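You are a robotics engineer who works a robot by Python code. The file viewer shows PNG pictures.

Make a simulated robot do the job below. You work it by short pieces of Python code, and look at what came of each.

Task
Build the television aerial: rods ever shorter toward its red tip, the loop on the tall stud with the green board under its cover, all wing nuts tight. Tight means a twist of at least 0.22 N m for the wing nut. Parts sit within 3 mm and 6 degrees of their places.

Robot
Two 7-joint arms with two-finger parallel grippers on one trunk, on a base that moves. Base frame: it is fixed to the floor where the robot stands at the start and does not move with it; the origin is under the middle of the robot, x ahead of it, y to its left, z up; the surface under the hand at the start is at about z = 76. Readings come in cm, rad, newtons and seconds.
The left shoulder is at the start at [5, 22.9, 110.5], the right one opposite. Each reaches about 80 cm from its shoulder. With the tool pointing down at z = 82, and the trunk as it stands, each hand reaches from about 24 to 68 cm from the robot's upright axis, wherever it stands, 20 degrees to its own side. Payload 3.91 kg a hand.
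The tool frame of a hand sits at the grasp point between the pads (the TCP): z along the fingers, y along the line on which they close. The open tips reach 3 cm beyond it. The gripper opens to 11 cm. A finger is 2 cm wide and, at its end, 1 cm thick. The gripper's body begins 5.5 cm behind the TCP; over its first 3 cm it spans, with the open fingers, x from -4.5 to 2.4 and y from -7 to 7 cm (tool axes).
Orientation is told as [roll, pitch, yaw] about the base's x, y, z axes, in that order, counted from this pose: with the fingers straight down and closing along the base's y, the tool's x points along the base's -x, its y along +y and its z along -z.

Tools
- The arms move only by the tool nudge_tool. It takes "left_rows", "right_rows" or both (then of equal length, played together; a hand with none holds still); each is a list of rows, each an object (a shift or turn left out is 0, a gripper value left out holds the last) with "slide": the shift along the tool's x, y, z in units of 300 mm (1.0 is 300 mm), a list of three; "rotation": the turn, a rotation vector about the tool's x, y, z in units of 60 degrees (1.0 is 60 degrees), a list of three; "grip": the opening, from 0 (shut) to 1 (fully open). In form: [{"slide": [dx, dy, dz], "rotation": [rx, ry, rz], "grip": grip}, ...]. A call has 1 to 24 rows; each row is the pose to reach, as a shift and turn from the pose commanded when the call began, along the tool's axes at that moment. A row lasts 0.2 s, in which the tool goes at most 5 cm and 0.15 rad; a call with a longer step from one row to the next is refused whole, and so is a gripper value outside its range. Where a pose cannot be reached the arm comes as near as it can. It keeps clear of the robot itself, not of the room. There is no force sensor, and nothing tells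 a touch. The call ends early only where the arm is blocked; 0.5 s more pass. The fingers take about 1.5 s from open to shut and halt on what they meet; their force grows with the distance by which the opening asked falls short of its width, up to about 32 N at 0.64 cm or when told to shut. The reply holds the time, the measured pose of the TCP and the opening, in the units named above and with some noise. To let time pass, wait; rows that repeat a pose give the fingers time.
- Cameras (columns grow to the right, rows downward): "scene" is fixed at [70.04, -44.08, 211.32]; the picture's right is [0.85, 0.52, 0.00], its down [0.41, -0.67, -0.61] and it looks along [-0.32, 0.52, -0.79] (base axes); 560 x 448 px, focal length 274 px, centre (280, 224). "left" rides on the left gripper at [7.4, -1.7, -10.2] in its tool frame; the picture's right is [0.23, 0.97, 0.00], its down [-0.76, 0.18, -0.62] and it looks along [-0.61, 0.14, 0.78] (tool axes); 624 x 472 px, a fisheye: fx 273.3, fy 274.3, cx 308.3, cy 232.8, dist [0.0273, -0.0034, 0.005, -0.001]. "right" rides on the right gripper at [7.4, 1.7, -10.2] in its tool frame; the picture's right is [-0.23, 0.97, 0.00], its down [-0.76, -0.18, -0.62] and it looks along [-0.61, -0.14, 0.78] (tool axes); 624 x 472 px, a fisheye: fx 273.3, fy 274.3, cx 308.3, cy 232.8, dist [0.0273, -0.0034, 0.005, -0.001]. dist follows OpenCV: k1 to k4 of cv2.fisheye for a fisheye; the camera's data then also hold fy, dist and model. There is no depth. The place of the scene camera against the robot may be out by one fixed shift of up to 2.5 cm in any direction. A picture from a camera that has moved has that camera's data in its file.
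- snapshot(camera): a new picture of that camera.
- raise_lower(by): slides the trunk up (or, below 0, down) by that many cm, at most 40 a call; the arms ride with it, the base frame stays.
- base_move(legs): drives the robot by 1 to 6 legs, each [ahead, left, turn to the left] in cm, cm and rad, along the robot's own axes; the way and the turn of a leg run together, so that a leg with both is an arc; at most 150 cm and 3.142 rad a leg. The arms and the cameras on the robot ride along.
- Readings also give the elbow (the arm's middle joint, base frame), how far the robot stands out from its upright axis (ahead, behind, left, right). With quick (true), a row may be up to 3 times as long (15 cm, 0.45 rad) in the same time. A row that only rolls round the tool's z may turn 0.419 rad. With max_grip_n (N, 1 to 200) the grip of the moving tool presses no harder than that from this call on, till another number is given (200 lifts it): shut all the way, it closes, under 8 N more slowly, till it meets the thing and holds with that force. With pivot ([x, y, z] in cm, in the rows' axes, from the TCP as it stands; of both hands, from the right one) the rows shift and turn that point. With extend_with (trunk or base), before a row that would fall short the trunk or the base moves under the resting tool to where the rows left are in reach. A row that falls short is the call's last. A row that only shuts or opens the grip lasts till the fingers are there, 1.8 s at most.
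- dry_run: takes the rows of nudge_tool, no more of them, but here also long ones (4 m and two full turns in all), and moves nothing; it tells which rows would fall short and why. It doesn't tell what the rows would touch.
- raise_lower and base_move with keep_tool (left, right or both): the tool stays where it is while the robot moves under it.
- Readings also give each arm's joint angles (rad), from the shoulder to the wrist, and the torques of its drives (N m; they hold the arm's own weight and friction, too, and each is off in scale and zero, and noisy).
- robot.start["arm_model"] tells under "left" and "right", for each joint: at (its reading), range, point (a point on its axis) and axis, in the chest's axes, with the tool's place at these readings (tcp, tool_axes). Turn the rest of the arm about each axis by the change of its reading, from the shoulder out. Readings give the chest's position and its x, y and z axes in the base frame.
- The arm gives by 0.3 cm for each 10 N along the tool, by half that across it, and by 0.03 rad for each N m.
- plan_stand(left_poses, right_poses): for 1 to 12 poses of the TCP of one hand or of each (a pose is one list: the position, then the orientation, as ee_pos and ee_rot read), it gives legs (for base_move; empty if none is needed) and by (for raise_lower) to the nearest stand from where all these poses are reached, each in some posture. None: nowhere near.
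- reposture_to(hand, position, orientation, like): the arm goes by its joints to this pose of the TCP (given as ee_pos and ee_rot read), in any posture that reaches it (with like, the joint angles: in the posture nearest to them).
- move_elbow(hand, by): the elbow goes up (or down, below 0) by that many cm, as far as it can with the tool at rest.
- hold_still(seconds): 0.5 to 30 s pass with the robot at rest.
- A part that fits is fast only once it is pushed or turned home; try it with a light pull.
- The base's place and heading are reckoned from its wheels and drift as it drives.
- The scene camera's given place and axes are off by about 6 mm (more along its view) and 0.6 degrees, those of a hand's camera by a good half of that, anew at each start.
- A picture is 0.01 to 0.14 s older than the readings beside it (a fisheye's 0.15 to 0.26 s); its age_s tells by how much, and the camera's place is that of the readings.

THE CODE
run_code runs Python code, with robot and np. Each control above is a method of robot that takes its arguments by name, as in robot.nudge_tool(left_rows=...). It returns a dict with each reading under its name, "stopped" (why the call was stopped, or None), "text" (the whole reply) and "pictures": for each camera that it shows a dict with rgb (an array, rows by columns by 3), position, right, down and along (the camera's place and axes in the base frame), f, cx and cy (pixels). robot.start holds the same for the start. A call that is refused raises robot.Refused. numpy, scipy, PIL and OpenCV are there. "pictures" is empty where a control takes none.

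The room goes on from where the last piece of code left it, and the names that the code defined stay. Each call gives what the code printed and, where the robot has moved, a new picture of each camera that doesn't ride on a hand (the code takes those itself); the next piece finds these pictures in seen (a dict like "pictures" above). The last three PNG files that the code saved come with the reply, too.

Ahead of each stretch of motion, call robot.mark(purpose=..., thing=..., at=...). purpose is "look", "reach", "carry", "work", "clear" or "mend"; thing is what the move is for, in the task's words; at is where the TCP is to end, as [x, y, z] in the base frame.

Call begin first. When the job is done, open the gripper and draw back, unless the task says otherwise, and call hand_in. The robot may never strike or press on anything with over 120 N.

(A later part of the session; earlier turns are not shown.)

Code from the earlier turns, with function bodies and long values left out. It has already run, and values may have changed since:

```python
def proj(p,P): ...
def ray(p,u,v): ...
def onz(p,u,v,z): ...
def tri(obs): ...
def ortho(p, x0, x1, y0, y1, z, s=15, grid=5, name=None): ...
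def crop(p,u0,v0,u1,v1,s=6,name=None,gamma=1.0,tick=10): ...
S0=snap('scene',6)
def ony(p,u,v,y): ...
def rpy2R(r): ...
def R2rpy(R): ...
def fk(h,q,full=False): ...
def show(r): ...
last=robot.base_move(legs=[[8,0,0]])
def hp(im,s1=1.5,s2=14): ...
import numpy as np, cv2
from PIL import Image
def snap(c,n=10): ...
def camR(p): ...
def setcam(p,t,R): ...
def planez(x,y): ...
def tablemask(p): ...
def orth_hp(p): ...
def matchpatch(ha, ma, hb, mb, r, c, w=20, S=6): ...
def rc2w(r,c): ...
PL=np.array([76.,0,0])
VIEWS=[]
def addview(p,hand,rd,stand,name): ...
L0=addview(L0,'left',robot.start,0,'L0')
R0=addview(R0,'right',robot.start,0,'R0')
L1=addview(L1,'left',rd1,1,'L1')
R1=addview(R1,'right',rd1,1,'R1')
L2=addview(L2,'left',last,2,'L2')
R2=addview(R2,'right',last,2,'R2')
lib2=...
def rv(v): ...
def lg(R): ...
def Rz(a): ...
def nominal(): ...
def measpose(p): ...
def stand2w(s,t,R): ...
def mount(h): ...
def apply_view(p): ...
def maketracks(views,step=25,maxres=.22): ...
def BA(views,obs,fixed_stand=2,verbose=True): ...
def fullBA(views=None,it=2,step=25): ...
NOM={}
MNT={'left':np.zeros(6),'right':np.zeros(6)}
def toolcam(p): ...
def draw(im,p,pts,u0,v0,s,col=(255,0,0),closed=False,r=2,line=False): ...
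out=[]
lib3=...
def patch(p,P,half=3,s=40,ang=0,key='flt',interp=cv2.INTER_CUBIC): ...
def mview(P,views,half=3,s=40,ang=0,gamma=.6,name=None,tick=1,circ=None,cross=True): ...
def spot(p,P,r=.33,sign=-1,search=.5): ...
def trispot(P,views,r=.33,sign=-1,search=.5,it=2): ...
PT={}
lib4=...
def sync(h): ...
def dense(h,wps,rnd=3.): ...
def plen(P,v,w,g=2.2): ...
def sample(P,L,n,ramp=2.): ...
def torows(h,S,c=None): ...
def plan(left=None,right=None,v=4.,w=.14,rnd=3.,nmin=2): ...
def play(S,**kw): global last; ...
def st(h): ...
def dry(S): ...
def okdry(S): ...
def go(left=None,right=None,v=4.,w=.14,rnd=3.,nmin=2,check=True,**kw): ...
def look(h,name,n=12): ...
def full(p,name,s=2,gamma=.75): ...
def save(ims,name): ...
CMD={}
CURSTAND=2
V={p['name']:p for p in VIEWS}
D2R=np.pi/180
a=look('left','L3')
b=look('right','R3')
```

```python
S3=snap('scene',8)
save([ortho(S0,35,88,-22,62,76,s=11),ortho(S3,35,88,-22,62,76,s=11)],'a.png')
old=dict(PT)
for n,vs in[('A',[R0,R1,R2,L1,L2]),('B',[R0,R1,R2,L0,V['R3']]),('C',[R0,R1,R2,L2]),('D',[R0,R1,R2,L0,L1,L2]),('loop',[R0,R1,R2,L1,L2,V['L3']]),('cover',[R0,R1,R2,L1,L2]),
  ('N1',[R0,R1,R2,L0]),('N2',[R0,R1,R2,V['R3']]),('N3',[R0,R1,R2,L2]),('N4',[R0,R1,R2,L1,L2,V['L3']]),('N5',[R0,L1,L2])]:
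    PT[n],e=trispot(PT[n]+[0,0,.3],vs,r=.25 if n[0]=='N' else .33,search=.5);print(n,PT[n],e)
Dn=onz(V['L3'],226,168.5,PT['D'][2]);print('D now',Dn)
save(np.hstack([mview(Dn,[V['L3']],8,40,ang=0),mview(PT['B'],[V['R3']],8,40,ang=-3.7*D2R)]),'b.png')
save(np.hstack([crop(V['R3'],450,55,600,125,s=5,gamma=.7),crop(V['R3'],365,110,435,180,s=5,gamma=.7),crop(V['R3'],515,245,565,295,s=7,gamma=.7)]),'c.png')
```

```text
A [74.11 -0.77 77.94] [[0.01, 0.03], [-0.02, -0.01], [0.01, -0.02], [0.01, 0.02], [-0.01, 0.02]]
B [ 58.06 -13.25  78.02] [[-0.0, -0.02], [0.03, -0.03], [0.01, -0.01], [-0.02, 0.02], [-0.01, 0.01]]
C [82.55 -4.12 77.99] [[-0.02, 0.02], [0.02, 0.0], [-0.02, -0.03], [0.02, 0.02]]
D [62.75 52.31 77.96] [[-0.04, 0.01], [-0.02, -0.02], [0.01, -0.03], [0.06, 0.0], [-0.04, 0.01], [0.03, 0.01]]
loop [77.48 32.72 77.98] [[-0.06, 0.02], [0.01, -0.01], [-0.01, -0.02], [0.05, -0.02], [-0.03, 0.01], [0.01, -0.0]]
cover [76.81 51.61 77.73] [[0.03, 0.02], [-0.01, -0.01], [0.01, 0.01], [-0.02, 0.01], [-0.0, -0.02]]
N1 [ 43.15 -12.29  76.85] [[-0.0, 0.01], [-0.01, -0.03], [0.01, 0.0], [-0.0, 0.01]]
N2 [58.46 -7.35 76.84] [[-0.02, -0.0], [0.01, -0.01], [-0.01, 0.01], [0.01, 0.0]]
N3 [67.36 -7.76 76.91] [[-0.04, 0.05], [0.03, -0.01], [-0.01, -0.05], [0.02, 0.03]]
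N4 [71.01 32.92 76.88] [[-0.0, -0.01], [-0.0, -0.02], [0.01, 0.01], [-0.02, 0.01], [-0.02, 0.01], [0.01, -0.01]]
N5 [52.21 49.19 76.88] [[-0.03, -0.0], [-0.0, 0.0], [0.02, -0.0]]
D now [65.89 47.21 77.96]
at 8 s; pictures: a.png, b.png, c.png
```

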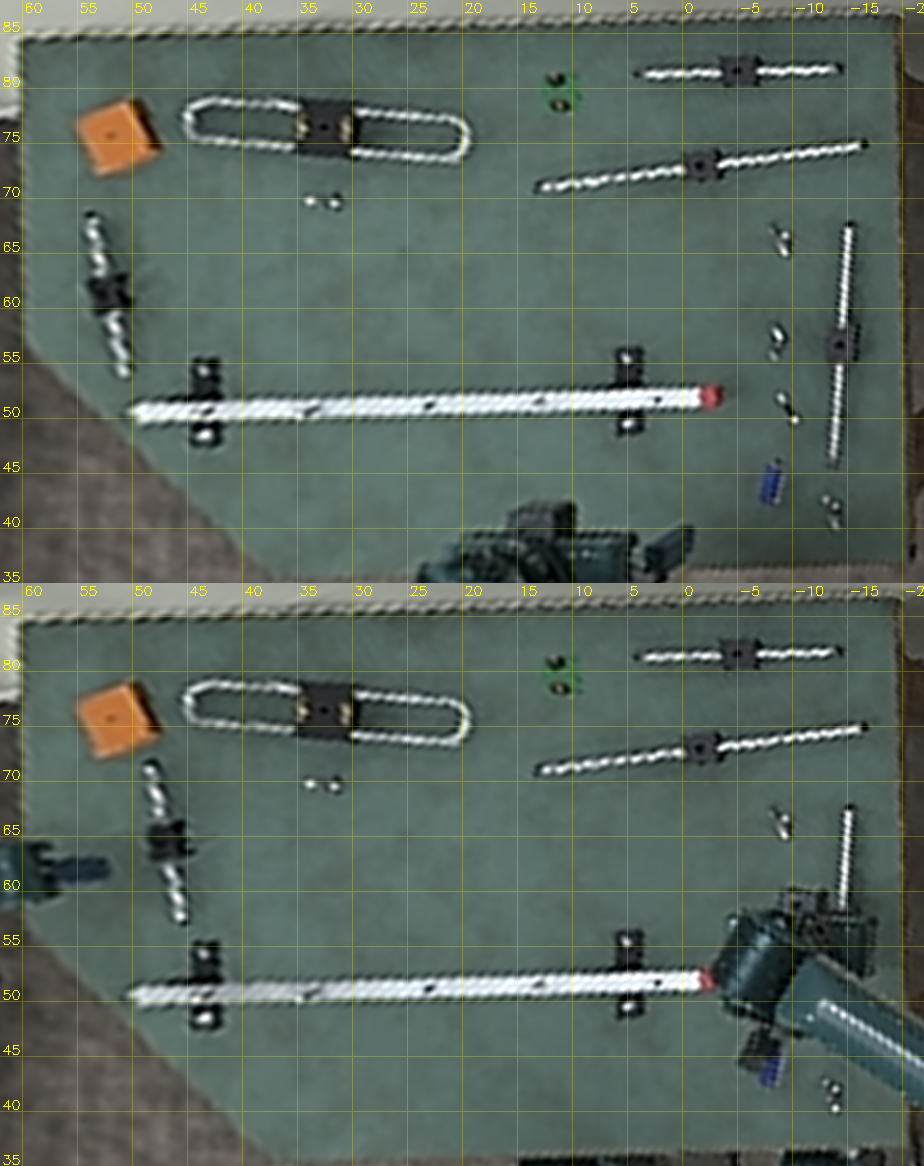

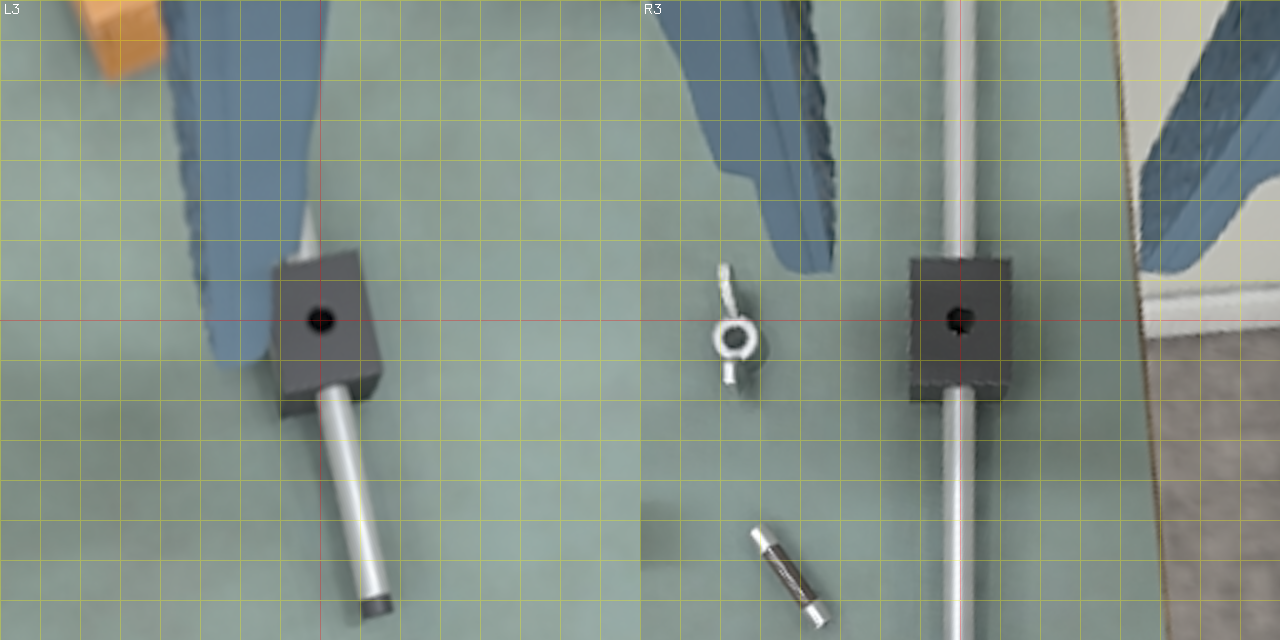

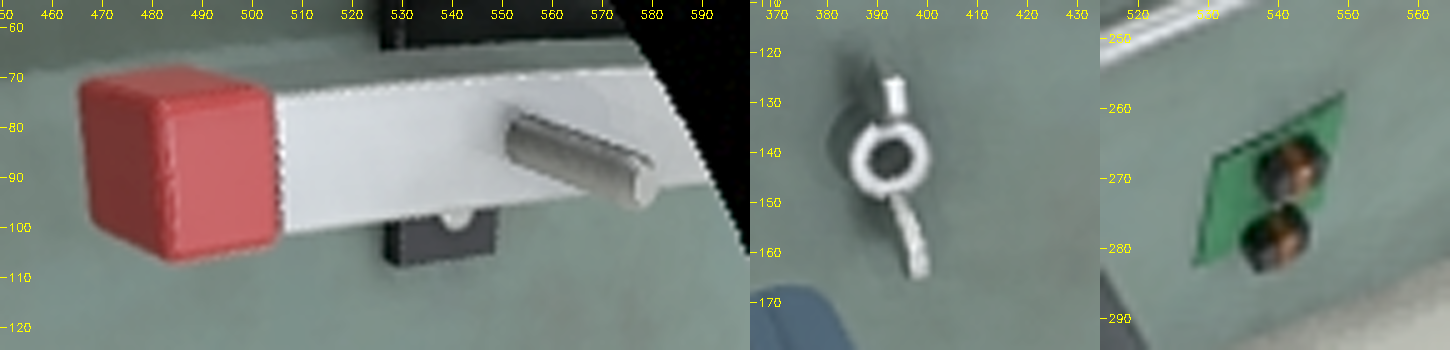

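```python
L3=V['L3'];R3=V['R3']
a=np.hstack([crop(R3,235,180,280,230,s=12,gamma=.55,tick=5),crop(R3,350,158,395,208,s=12,gamma=.55,tick=5)])
b=np.hstack([crop(L3,235,158,280,208,s=12,gamma=.55,tick=5),crop(L3,345,180,390,230,s=12,gamma=.55,tick=5)])
save([a,b],'a.png')
a=np.hstack([crop(R2,195,190,240,240,s=12,gamma=.55,tick=5),crop(R2,395,150,440,200,s=12,gamma=.55,tick=5)])
b=np.hstack([crop(L2,190,148,235,198,s=12,gamma=.55,tick=5),crop(L2,385,190,430,240,s=12,gamma=.55,tick=5)])
save([a,b],'b.png')
```

```text
at 8 s; pictures: a.png, b.png
```

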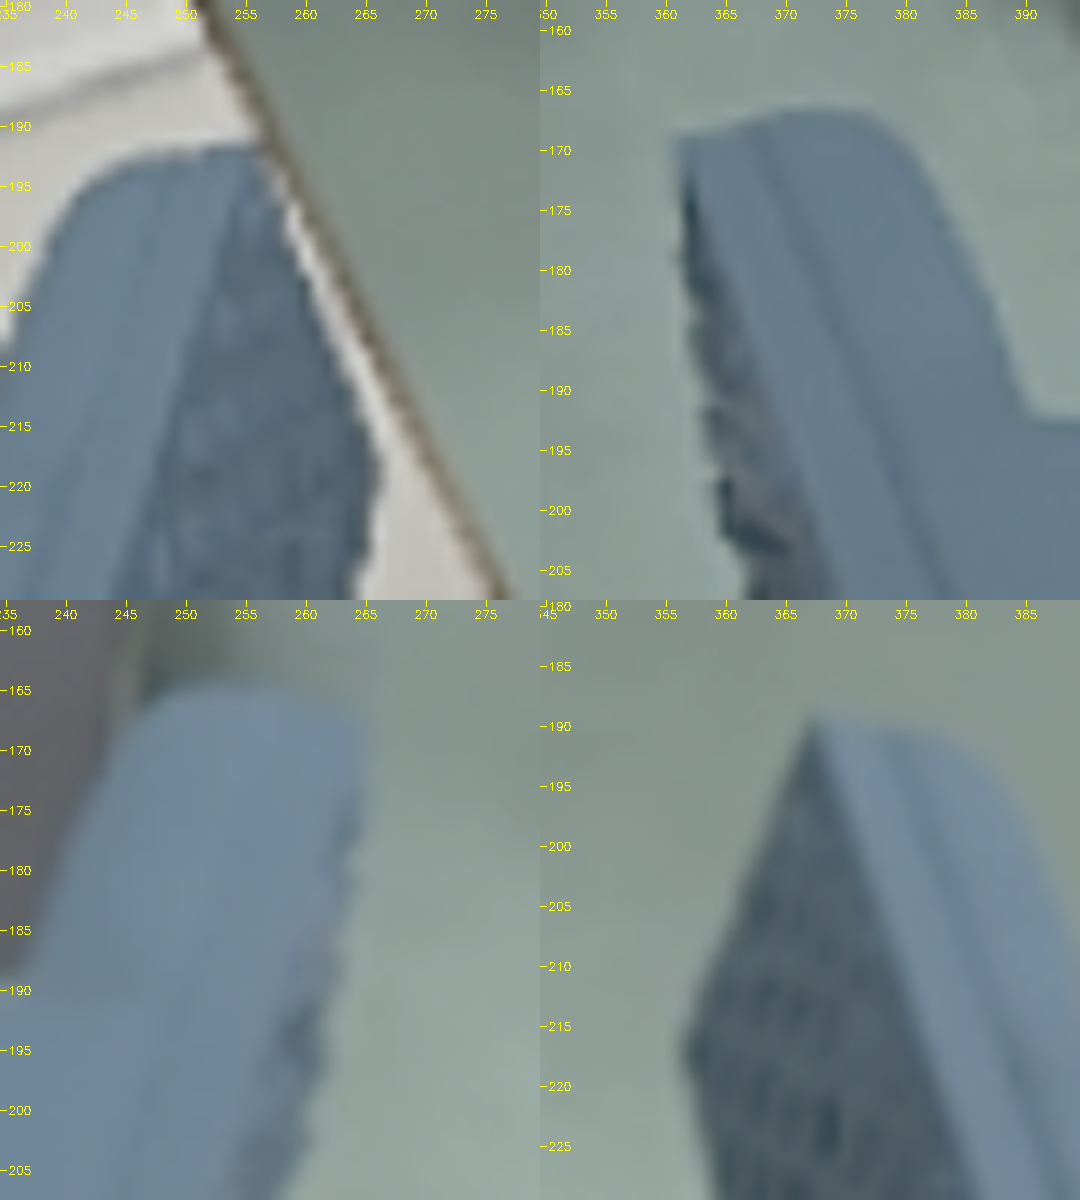

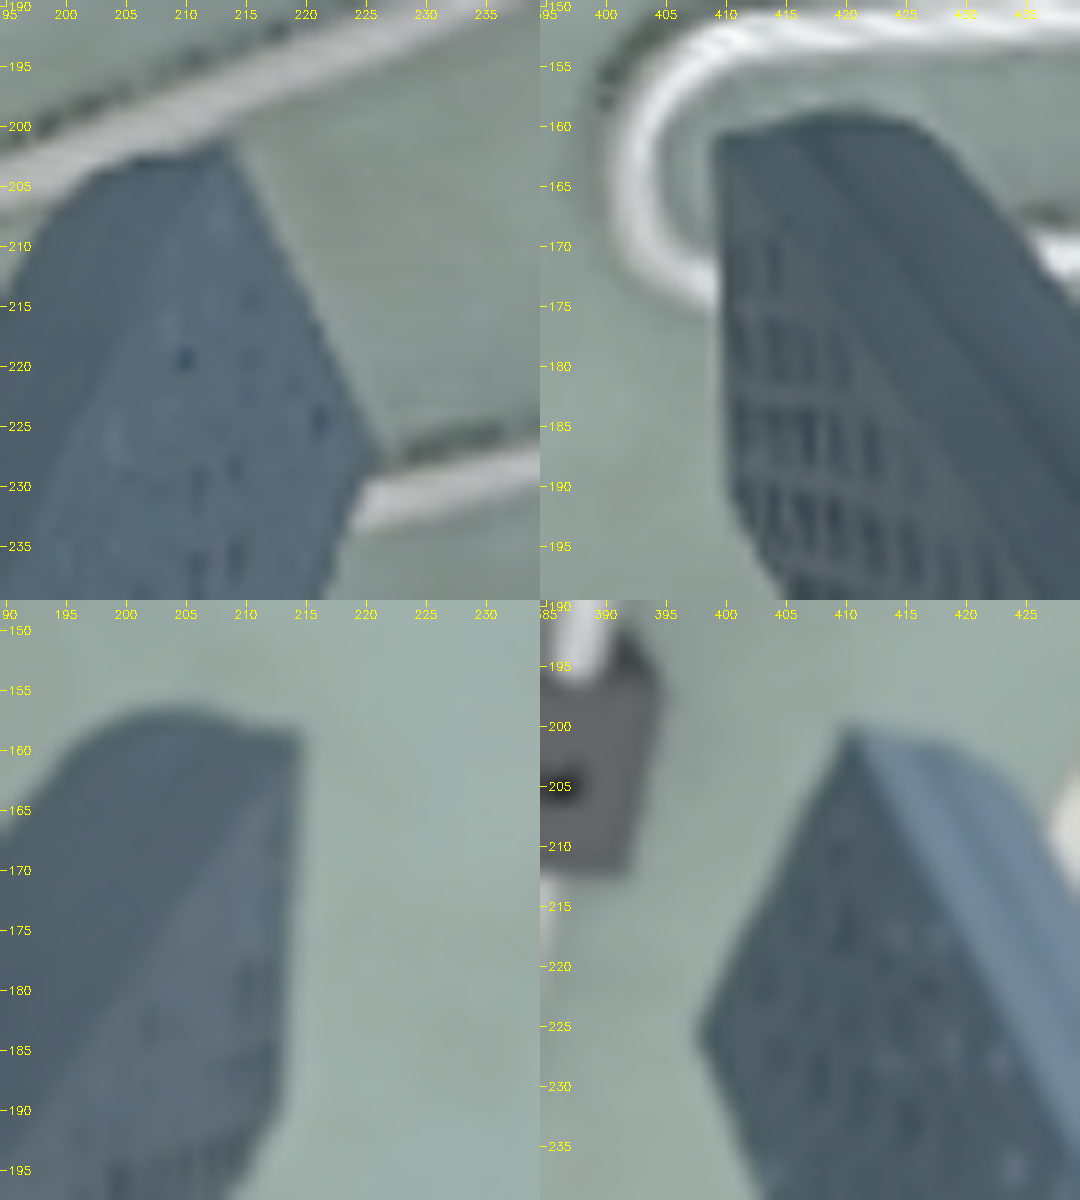

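```python
FO=[('right',11.0,1,-1,213.7,201.2),('right',11.0,-1,-1,226,227.6),('right',11.0,1,1,408.7,160.8),('right',11.0,-1,1,410.2,190.7),
('right',5.5,1,-1,256.3,191.3),('right',5.5,-1,-1,266.3,218),('right',5.5,1,1,360.6,168.6),
('left',11,1,-1,214.8,158.6),('left',11,-1,-1,213,189.7),('left',11,1,1,410,199.9),('left',11,-1,1,397.5,225.7),
('left',5.48,1,-1,264.8,167),('left',5.48,1,1,367.3,189),('left',5.48,-1,1,356.2,216.7)]
FP=np.array([1.,0,3.,0])
def fingerres(x,fp):
    out=[]
    for h,o in(('left',0),('right',6)):
        q={k:R2[k] for k in('f','fy','cx','cy','dist','model')};setcam(q,NOM[h][0]+x[o:o+3],rv(x[o+3:o+6])@NOM[h][1])
        F=np.array([f[1:] for f in FO if f[0]==h])
        P=np.c_[F[:,1]*fp[0]+fp[3],F[:,2]*(F[:,0]/2+fp[1]),np.full(len(F),fp[2])]
        out.append((proj(q,P)-F[:,3:]).ravel()/.5)
    return np.concatenate(out+[(fp-[1,0,3,0])/[.05,.1,.04,.02]])
lib2b=lib2.replace("for p in views]])\n    rw","for p in views],FP])\n    rw").replace("x[15+3*len(st):].reshape","x[15+3*len(st):-4].reshape").replace("*.6,x[:12]/pm","*.6,fingerres(x,x[-4:]),x[:12]/pm").replace("PL[:]=x[12:15]","PL[:]=x[12:15];FP[:]=x[-4:]")
exec(lib2b)
obs=fullBA();print(FP,fingerres(np.r_[MNT['left'],MNT['right']],FP)*.5)
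for n,vs in[('A',[R0,R1,R2,L1,L2]),('B',[R0,R1,R2,L0,R3]),('C',[R0,R1,R2,L2]),('loop',[R0,R1,R2,L1,L2,L3]),('cover',[R0,R1,R2,L1,L2]),
  ('N1',[R0,R1,R2,L0]),('N2',[R0,R1,R2,R3]),('N3',[R0,R1,R2,L2]),('N4',[R0,R1,R2,L1,L2,L3]),('N5',[R0,L1,L2])]:
    PT[n],e=trispot(PT[n],vs,r=.27 if n[0]=='N' else .35,search=.5);print(n,PT[n],e)
Dn=onz(L3,226,168.5,PT['B'][2]);PT['D']=spot(L3,Dn,.35)[0];print('D',PT['D'])
for p in(L3,R3):print(p['T'],R2rpy(p['TR']).round(4).tolist(),p['cmd'])
```

```text
obs 839 median err 0.36 plane [76.1501, 0.0005, 0.0001] sd 0.097 d rms [0.0229, 0.019, 0.031, 0.0002, 0.0002, 0.0002]
L [0.1181, -0.1909, -0.0279, 0.0046, -0.0028, 0.0005] [0.0478, 0.0241, 0.0789, 0.001, 0.0012, 0.001]
R [0.1716, -0.0258, -0.0737, 0.0023, -0.0017, 0.0017] [0.0492, 0.0225, 0.0792, 0.0009, 0.0012, 0.001]
{0: [0.0494, 0.0961, -0.0011], 1: [-0.016, -0.046, -0.0002]}
[ 0.98  0.16  3.   -0.  ] [-0.03 -0.13  0.25 -0.45  0.12 -0.11 -0.31 -0.24 -0.32  0.23  0.19  0.18  0.22  0.09 -0.47  0.04 -0.03 -0.7   0.47 -0.13  0.06  0.55 -0.09 -0.47  0.7   0.39
 -0.66  0.61 -0.24  0.81  0.02 -0.07]
A [73.86 -0.95 78.04] [[-0.02, 0.01], [-0.03, -0.0], [0.0, -0.01], [0.05, -0.01], [0.03, 0.0]]
B [ 57.85 -13.45  78.1 ] [[-0.01, -0.01], [0.03, -0.02], [0.01, 0.0], [0.0, -0.03], [-0.01, 0.01]]
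C [82.29 -4.29 78.1 ] [[-0.05, 0.0], [0.01, 0.02], [-0.03, -0.02], [0.1, -0.03]]
loop [77.24 32.54 78.05] [[-0.07, 0.0], [0.0, -0.02], [-0.02, -0.02], [0.06, -0.01], [-0.02, 0.03], [0.01, -0.01]]
cover [76.56 51.44 77.78] [[0.04, 0.02], [-0.0, -0.0], [0.01, 0.02], [-0.02, 0.01], [-0.01, -0.02]]
N1 [ 42.92 -12.49  76.93] [[-0.01, 0.01], [-0.0, -0.02], [0.01, 0.01], [0.01, -0.01]]
N2 [58.26 -7.55 76.9 ] [[-0.03, -0.0], [-0.0, 0.0], [-0.02, 0.01], [0.01, -0.0]]
N3 [67.13 -7.94 77.  ] [[-0.05, 0.03], [0.02, -0.01], [-0.01, -0.03], [0.05, -0.01]]
N4 [70.77 32.74 76.94] [[-0.0, -0.01], [-0.0, -0.02], [0.0, 0.01], [-0.01, 0.02], [-0.01, 0.02], [0.01, -0.01]]
N5 [51.94 48.98 76.98] [[-0.01, 0.0], [-0.01, 0.0], [0.01, -0.0]]
D [65.56 47.01 78.1 ]
[62.75 52.43 84.98] [-0.0005, 0.0012, 0.2239] [62.68 52.62 85.    0.    0.    0.23  5.5 ]
[ 57.98 -13.64  85.06] [0.0025, -0.0011, -0.0627] [ 58.07 -13.56  85.     0.     0.    -0.06   5.5 ]
at 8 s; pictures: none, as the robot has not moved
```

```python
ST={1:np.array([54.0,1.0,84.6]),2:np.array([53.6,11.1,84.6]),3:np.array([53.3,20.5,84.6]),4:np.array([53.0,30.0,86.4]),5:np.array([52.7,39.4,84.6])}
vs={1:[R0,R1,R2,R3,L0,L2],2:[R0,R1,R2,L1,L2],3:[R0,R1,R2,L0,L1,L2],4:[R0,R1,L0,L1,L2],5:[R0,R1,L0,L1,L2]}
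save([mview(ST[i],vs[i],1.5,70,gamma=1.3,tick=.5) for i in ST],'a.png')
```

```text
at 8 s; pictures: a.png
```

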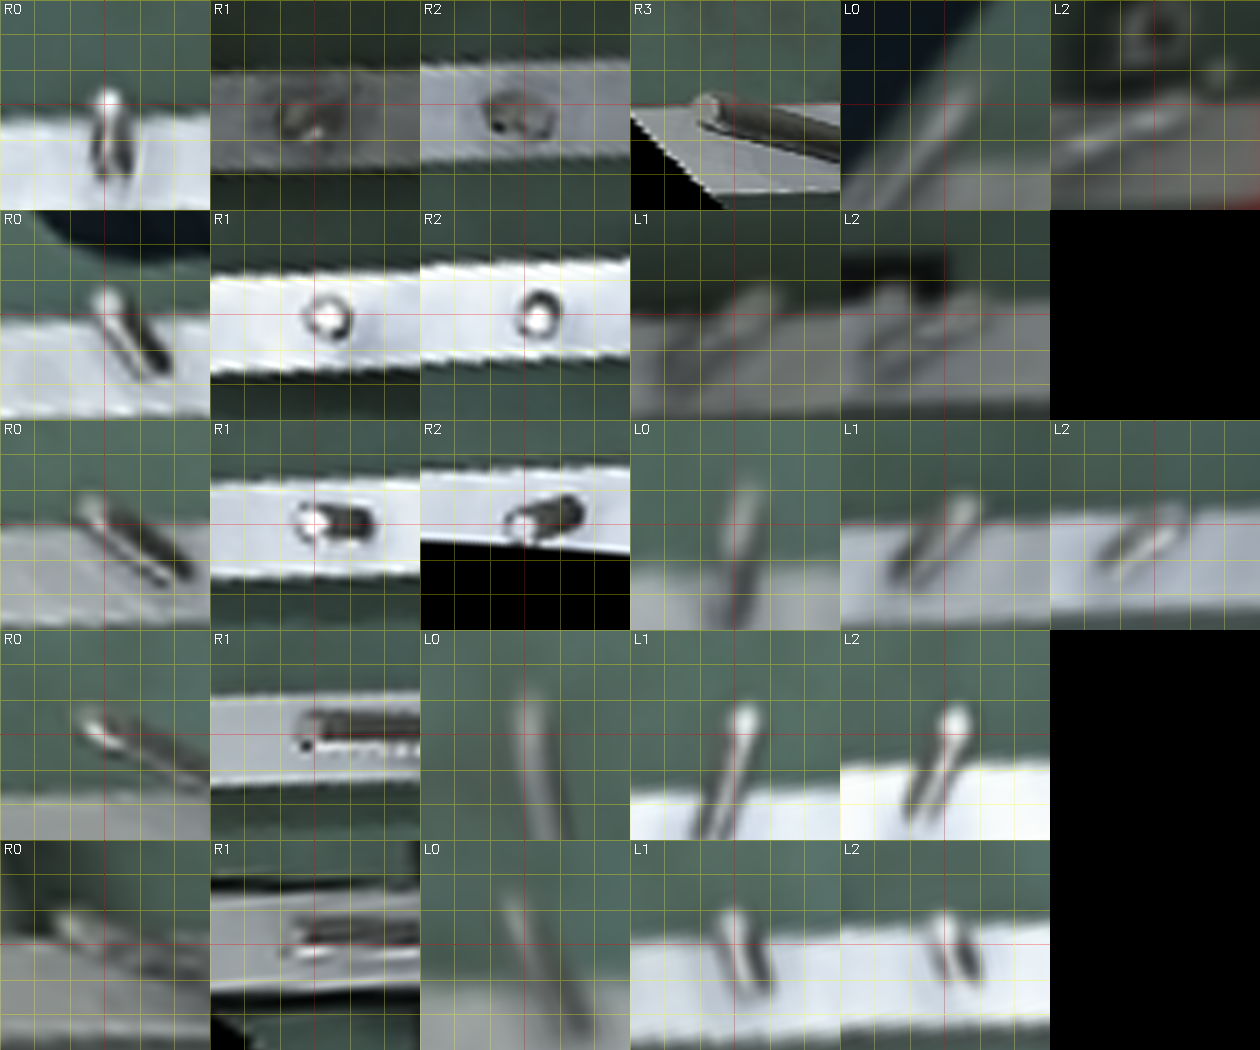

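```python
def trioff(P,ob):
    o=[]
    for p,dx,dy in ob: o.append((p,*proj(p,P+[dx,dy,0])))
    A=np.zeros((3,3));b=np.zeros(3)
    for p,u,v in o:
        d=ray(p,u,v);M=(np.eye(3)-np.outer(d,d))/np.sum((P-p['position'])**2);A+=M;b+=M@p['position']
    X=np.linalg.solve(A,b);return X,[np.round(onz(p,u,v,X[2])-X,2)[:2].tolist() for p,u,v in o]
OB={1:[(R0,.07,-.04),(R3,-.03,.39),(R2,-.1,.29)],2:[(R0,.17,-.03),(R1,-.03,-.19),(R2,-.06,-.19),(L1,.26,-.39)],3:[(R0,.24,.19),(R1,.03,.01),(R2,-.03,.03),(L1,.24,-.3),(L0,.47,-.17)],
4:[(R0,.24,.21),(L0,.5,-.07),(L1,.21,-.16),(L2,.16,-.16),(R1,.07,.14)],5:[(R0,.29,.57),(L1,.34,.03),(L2,.27,.01),(L0,.57,.19)]}
for i in ST:
    X,e=trioff(ST[i],OB[i]);print(i,X,e);ST[i]=X
S_=np.array([ST[i] for i in range(1,6)]);c=np.polyfit(S_[:,1],S_[:,0],1);BY=-np.arctan(c[0]);print('boom yaw',BY/D2R,np.diff(S_[:,1]))
ims=[]
for z in(83.0,83.4):
    ims.append(mview([*ST[3][:2],z],[R0,R1,R2,L0,L1,L2],1.5,70,ang=BY,gamma=1.3,tick=.5))
    ims.append(mview([*ST[1][:2],z],[R0,R1,R2,R3,L1,L2],1.5,70,ang=BY,gamma=1.3,tick=.5))
save(ims,'a.png')
def rodang(p,P,ang,L=(2.2,6.5),dz=-.55,sides=(1,-1)):
    pts=[]
    im,W=patch(p,P+[0,0,dz],L[1]+.2,40,ang);n=len(im);g=im.astype(float)
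    m=np.clip(1-(g[...,1]/(g[...,0]+1)-1.04)/.1,0,1)*(g[...,2]/(g[...,0]+1)<1.17)
    for sd in sides:
        for t in np.arange(L[0],L[1],.25):
            r=int(n/2-sd*t*40);w=m[r-3:r+4,n//2-32:n//2+32].mean(0)
            if 20<w.sum()<45: pts.append((sd*t,-((w*np.arange(64)).sum()/w.sum()-31.5)/40))
    pts=np.array(pts);c=np.polyfit(pts[:,0],pts[:,1],1);return ang+np.arctan(c[0]),c[1],len(pts),np.std(np.polyval(c,pts[:,0])-pts[:,1])
print('B',rodang(R3,PT['B'],-3.7*D2R,(2.2,9)),'D',rodang(L3,PT['D'],12*D2R,sides=(-1,)))
save(np.hstack([mview(PT['D'],[L3],4,80,ang=12*D2R,tick=.5),mview(PT['B'],[R3],4,80,ang=-3.7*D2R,tick=.5)]),'b.png')
save([mview(PT['A'],[R0,R1,R2,L1],2.5,64,ang=7.3*D2R,tick=.5,gamma=.5),mview([*PT['A'][:2],PL[0]],[R0,R1,R2,L1],2.5,64,ang=7.3*D2R,tick=.5,gamma=.5)],'c.png')
```

```text
1 [53.92  1.17 84.77] [[0.06, -0.21], [-0.01, 0.02], [-0.01, 0.17]]
2 [53.59 10.92 84.96] [[0.0, 0.02], [-0.03, -0.03], [-0.02, -0.02], [0.09, 0.07]]
3 [53.32 20.39 85.03] [[0.01, 0.02], [-0.0, -0.03], [-0.01, -0.01], [0.0, 0.02], [0.03, 0.01]]
4 [53.06 29.89 86.75] [[0.01, -0.04], [0.09, -0.02], [-0.03, 0.01], [-0.03, 0.01], [0.01, 0.01]]
5 [52.79 39.34 85.1 ] [[-0.03, -0.02], [0.01, 0.01], [0.0, -0.01], [0.0, 0.01]]
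boom yaw 1.683686998590822 [9.75 9.46 9.5  9.45]
B (np.float64(-0.06539778276921408), np.float64(-0.03361024410962891), 56, np.float64(0.004293672199185761)) D (np.float64(0.2073069642998665), np.float64(-0.0014180122113790924), 18, np.float64(0.003457610739661192))
at 8 s; pictures: a.png, b.png, c.png
```

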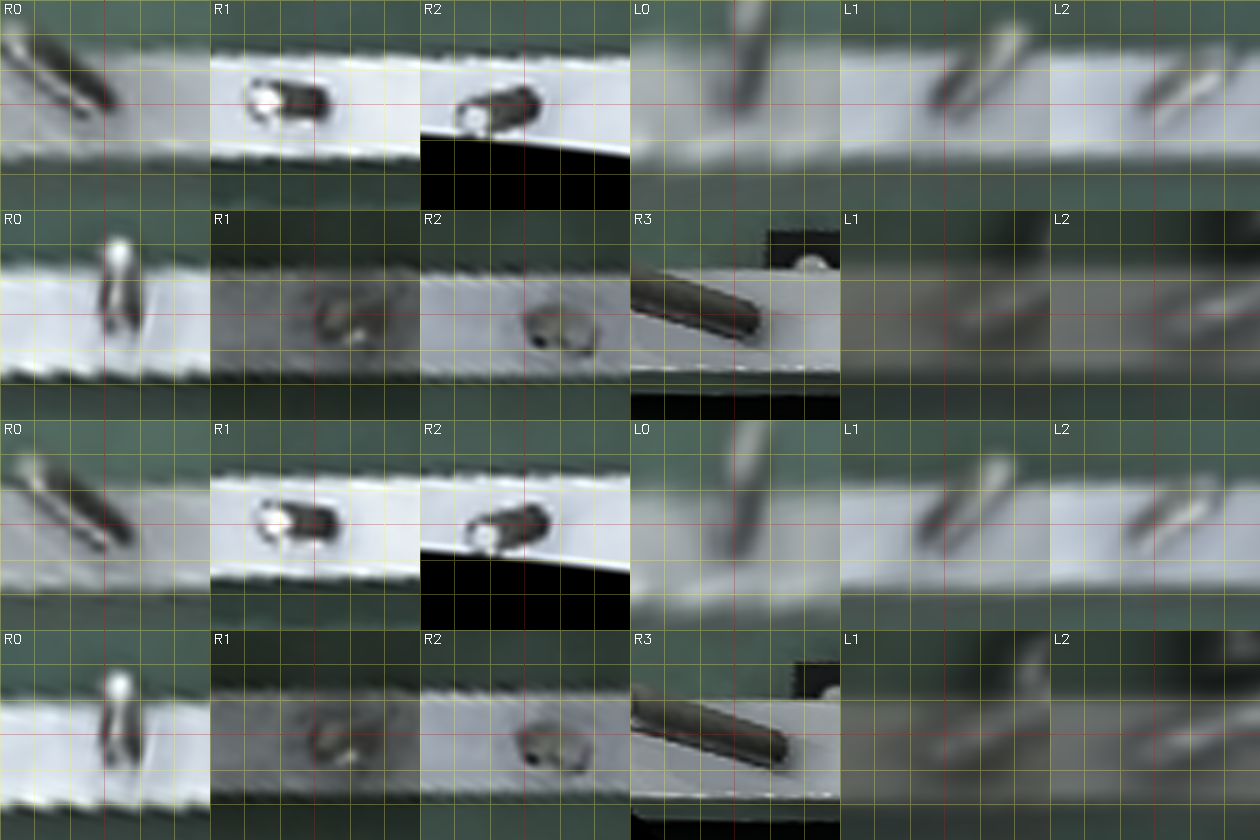

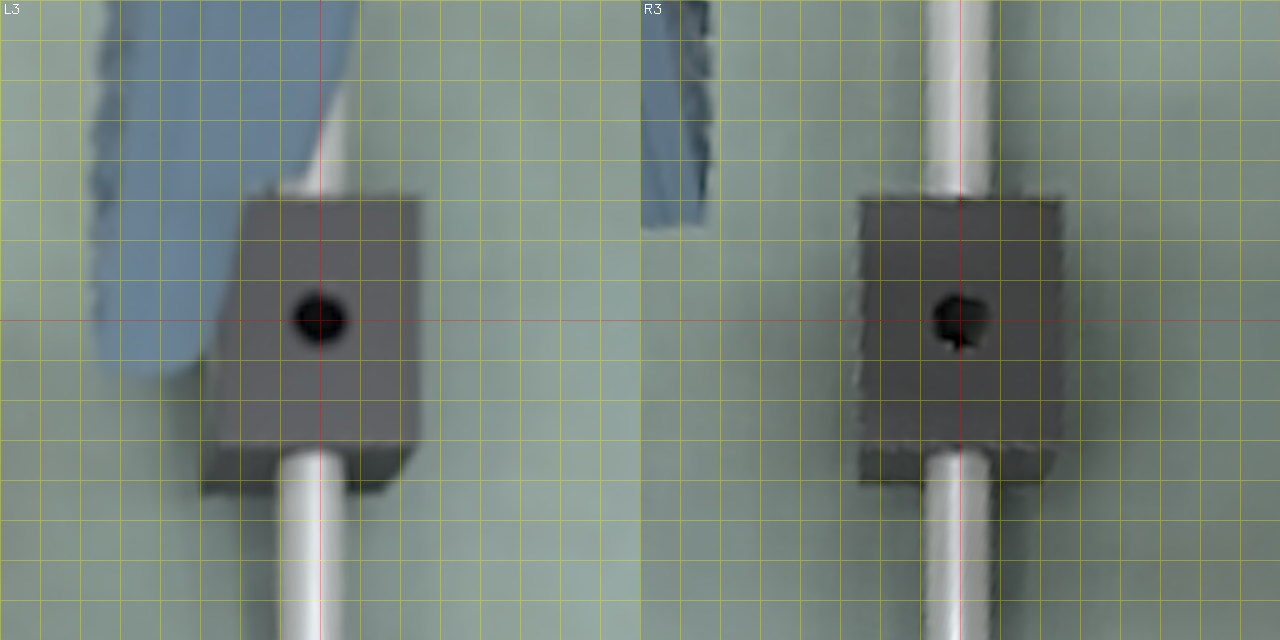

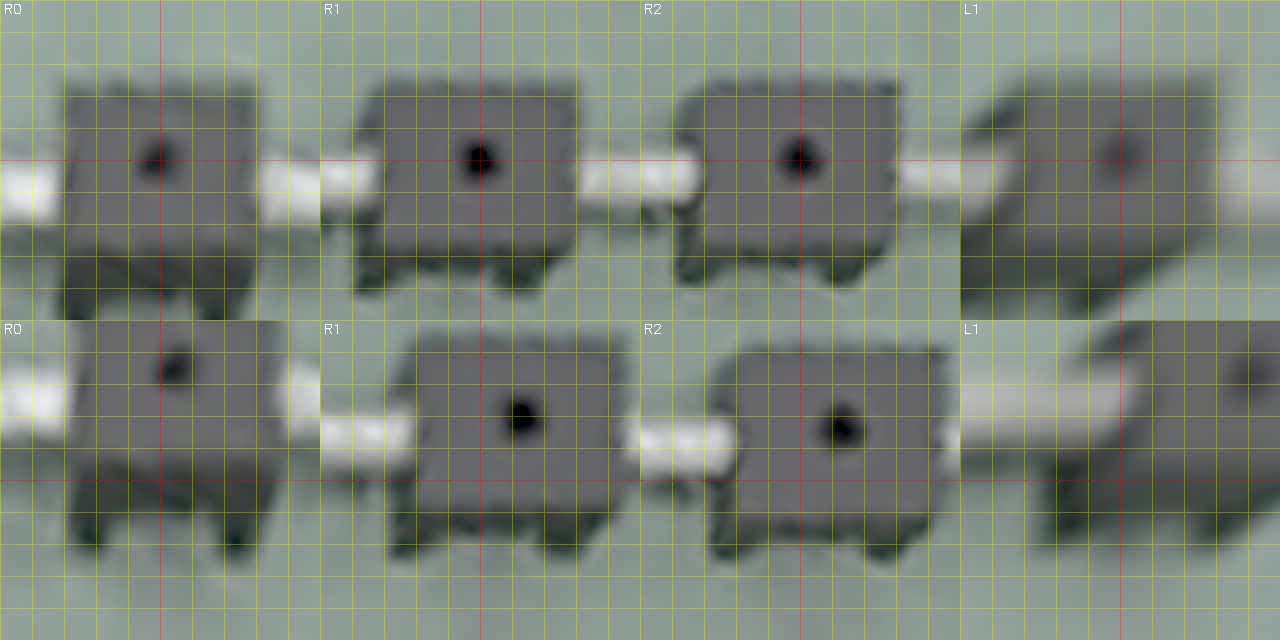

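```python
ST[1]=np.array([53.85,.95,85.0]);ZB=83.1
def off(p):
    r=R2rpy(p['TR']);d=r-p['cmd'][3:6];d[2]=(d[2]+np.pi)%(2*np.pi)-np.pi
    return np.r_[p['T']-p['cmd'][:3],d]
def tgt(p,pose,grip=None,k=1.):
    return list(np.array(pose,float)-k*off(p))+[grip]
gB=tgt(R3,[*PT['B'][:2],PT['B'][2]-.75+3,0,0,-.0654],4.6)
gD=tgt(L3,[*PT['D'][:2],PT['D'][2]-.75+3,0,0,.2073],4.6,k=.6)
up=lambda g,dz,grip=None:[g[0],g[1],g[2]+dz,*g[3:6],g[6] if grip is None else grip]
robot.mark(purpose='reach',thing='22 cm rod (right hand) and shortest rod (left hand)',at=gB[:3])
go(left=[up(gD,3.2),gD],right=[up(gB,3.2),gB],v=2.2,rnd=1.5)
L4=look('left','L4');R4=look('right','R4')
obs=fullBA(it=1)
def intool(p,P): return p['TR'].T@(np.array(P)-p['T'])
for p,n in((L4,'D'),(R4,'B')):
    X,e=trispot(PT[n],[V[p['name'][0]+'3'],p]+([R0,R1,R2] if n=='B' else []),r=.35);print(n,X,e,'in tool',intool(p,X),off(p).round(3).tolist())
full(L4,'a.png');full(R4,'b.png')
```

```text
left t 9.6 pos [65.58, 47.0, 80.36] rot [0.002, -0.001, 0.208] err [ 0.06 -0.12 -0.01] [0.002, 0.0, -0.001] gap 4.62 
    q [-1.121, 2.328, 0.478, 1.553, -1.154, 0.864, -2.522] tq [12.38, 3.38, 4.47, -2.29, 0.13, 0.06, -0.02] elbow [43.43, 54.66, 118.15] chest z 110.22
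right t 9.6 pos [57.83, -13.49, 80.28] rot [0.001, -0.001, -0.063] err [-0.11 -0.12 -0.01] [0.003, -0.002, 0.004] gap 4.63 
    q [1.381, 0.976, -1.709, 1.983, -1.791, 1.342, -2.039] tq [14.69, 1.87, 6.91, 2.0, 0.2, 0.01, -0.11] elbow [41.69, -37.64, 106.47] chest z 110.22
obs 963 median err 0.4 plane [76.1228, 0.0005, 0.0003] sd 0.09 d rms [0.0348, 0.0359, 0.0318, 0.0003, 0.0001, 0.0002]
L [0.1354, -0.2131, -0.0408, 0.0038, -0.003, 0.0013] [0.0466, 0.0223, 0.0776, 0.0009, 0.0011, 0.0009]
R [0.1922, -0.0293, -0.0846, 0.0023, -0.0019, 0.0027] [0.0478, 0.0211, 0.0779, 0.0008, 0.0011, 0.0009]
{0: [0.0205, 0.1175, -0.0011], 1: [-0.0266, -0.028, -0.0003]}
D [66.39 46.91 76.98] [[-0.17, 0.01], [0.1, 0.01]] in tool [-0.82 -0.23  3.32] [0.024, -0.163, -0.068, 0.001, -0.001, -0.001]
B [ 57.82 -13.48  78.05] [[-0.01, 0.02], [0.0, -0.01], [-0.01, -0.0], [0.02, -0.01], [0.01, 0.01]] in tool [ 0.13 -0.02  2.23] [0.006, -0.097, -0.007, 0.004, -0.001, 0.004]
at 10 s; pictures: scene, a.png, b.png
```

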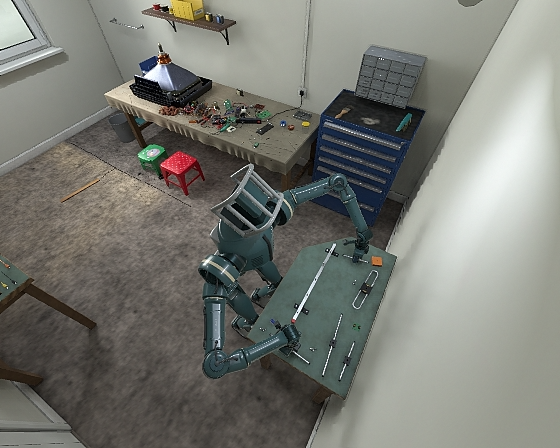

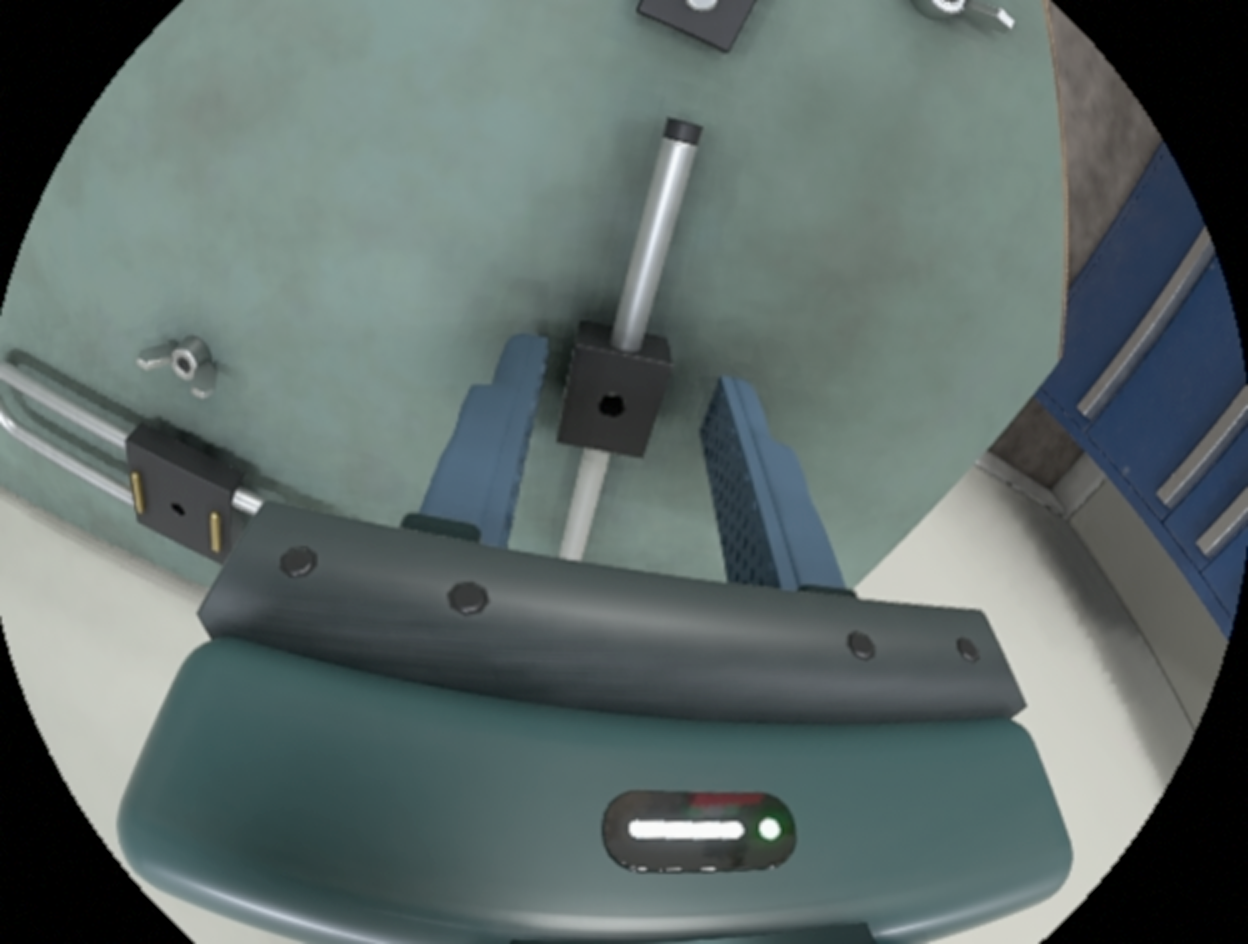

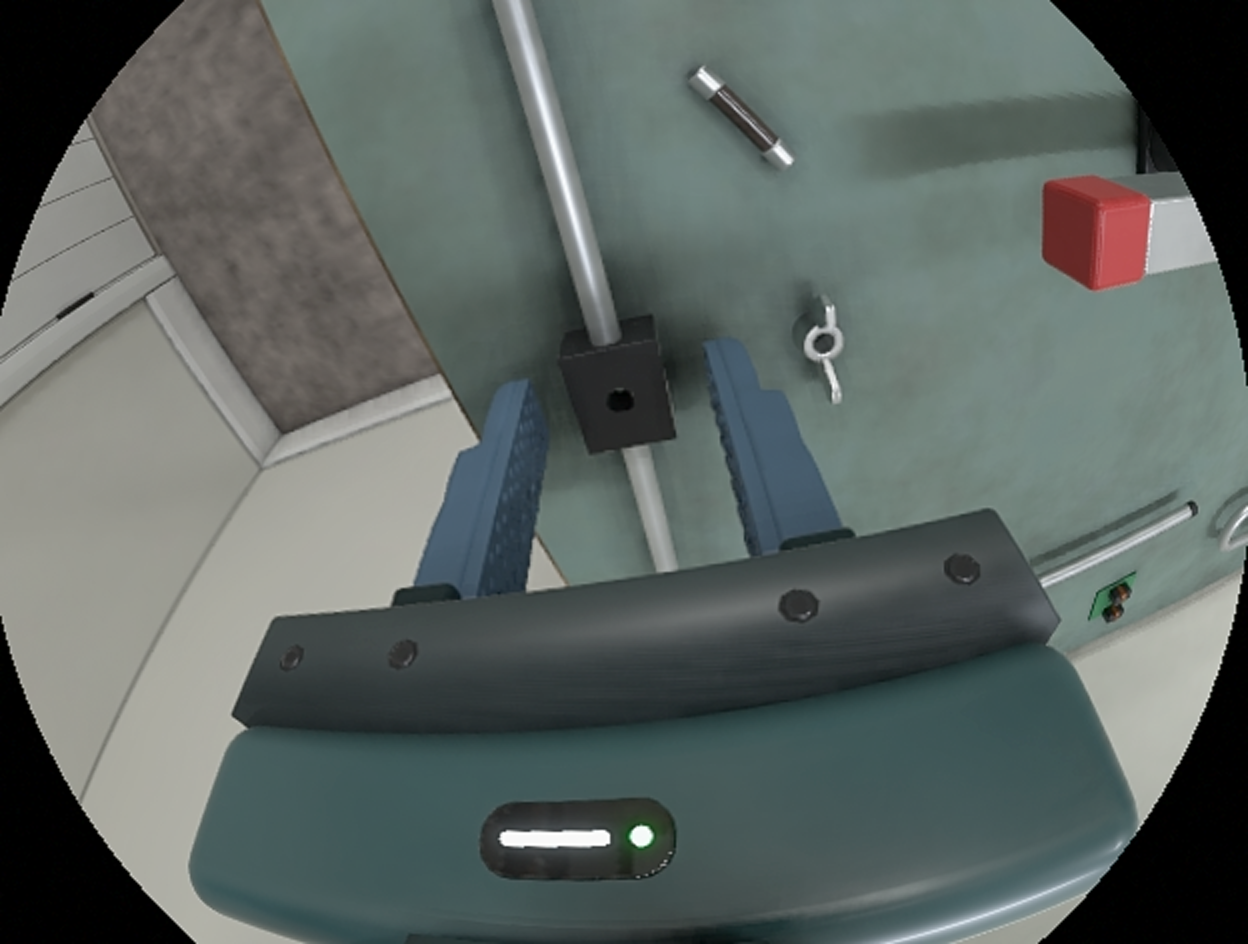

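```python
def grip(g,hands,**kw):
    S={}
    for h in hands:
        s=CMD[h].copy();s[6]=g;S[h]=s[None]
    return play(S,**kw)
print(intool(L4,spot(L4,[*PT['D'][:2],78.05],.35,search=.8)[0]))
robot.mark(purpose='reach',thing='22 cm rod (right hand) and shortest rod (left hand)',at=gB[:3])
grip(0,['left','right'])
assert 2.0<last['right_finger_gap']<2.7
robot.mark(purpose='carry',thing='22 cm rod',at=[*ST[3][:2],86.45])
c=CMD['right']
go(right=[[c[0],c[1],91.5,0,0,c[5]],[ST[3][0]+.1,ST[3][1]-2.5,90.6,0,0,BY]],rnd=6)
R5=look('right','R5');obs=fullBA(it=1)
full(R5,'a.png')
def held(p,zt,r=.35,xy=(0,0),search=.6):
    q=toolcam(p);q2=dict(q);F=np.diag([-1.,1,-1]);setcam(q2,F@q['position'],F@camR(q))
    P,sc=spot(q2,[-xy[0],xy[1],-zt],r,search=search);return F@P,q2
H,q2=held(R5,2.23);print('hole in tool',H,rodang(q2,H*[-1,1,-1],0,(2.2,7),sides=(-1,)))
save([np.hstack([mview(H*[-1,1,-1],[q2],3,70,tick=.5),mview(ST[3],[R5],3,70,ang=BY,tick=.5,gamma=1),mview([*ST[3][:2],ZB],[R5],3,70,ang=BY,tick=.5,gamma=1)]),
 np.hstack([mview(ST[i],[R5],3,70,ang=BY,tick=.5,gamma=1) for i in(1,2,4)])],'b.png')
```

```text
[-0.25 -0.38  2.25]
left t 10.4 pos [65.57, 47.01, 80.38] rot [0.002, -0.001, 0.21] err [ 0.05 -0.11  0.01] [0.002, 0.0, 0.001] gap 2.47 
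    q [-1.121, 2.328, 0.478, 1.553, -1.154, 0.864, -2.522] tq [12.37, 3.75, 4.68, -2.27, 0.07, 0.02, 0.02] elbow [43.43, 54.66, 118.15] chest z 110.22
right t 10.4 pos [57.82, -13.49, 80.3] rot [0.001, -0.001, -0.063] err [-0.12 -0.12  0.01] [0.003, -0.002, 0.004] gap 2.49 
    q [1.381, 0.977, -1.709, 1.984, -1.791, 1.344, -2.039] tq [14.73, 1.32, 6.68, 1.7, 0.16, -0.04, -0.08] elbow [41.69, -37.64, 106.47] chest z 110.22
right t 13.3 pos [53.3, 17.8, 90.28] rot [0.001, -0.001, 0.027] err [-0.12 -0.09 -0.32] [0.001, -0.001, -0.002] gap 2.49 
    q [1.548, 0.04, -1.588, 1.698, -1.599, 1.555, -1.511] tq [17.98, 0.35, 7.33, 1.12, 0.14, 0.02, -0.04] elbow [53.8, -12.18, 109.84] chest z 110.52
obs 1077 median err 0.45 plane [76.0961, 0.0006, 0.0004] sd 0.088 d rms [0.0368, 0.0414, 0.0316, 0.0003, 0.0002, 0.0002]
L [0.1128, -0.2034, -0.0166, 0.0039, -0.0025, 0.0016] [0.0457, 0.0214, 0.0765, 0.0009, 0.0011, 0.0009]
R [0.202, -0.0166, -0.0465, 0.002, -0.0022, 0.0026] [0.0464, 0.0195, 0.077, 0.0007, 0.0009, 0.0008]
{0: [0.0183, 0.1378, -0.0015], 1: [-0.0312, -0.0058, -0.0007]}
hole in tool [0.09 0.02 2.23] (np.float64(-0.001706346624469002), np.float64(-0.00814455982749293), 18, np.float64(0.003549517067114137))
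at 13 s; pictures: scene, a.png, b.png
```

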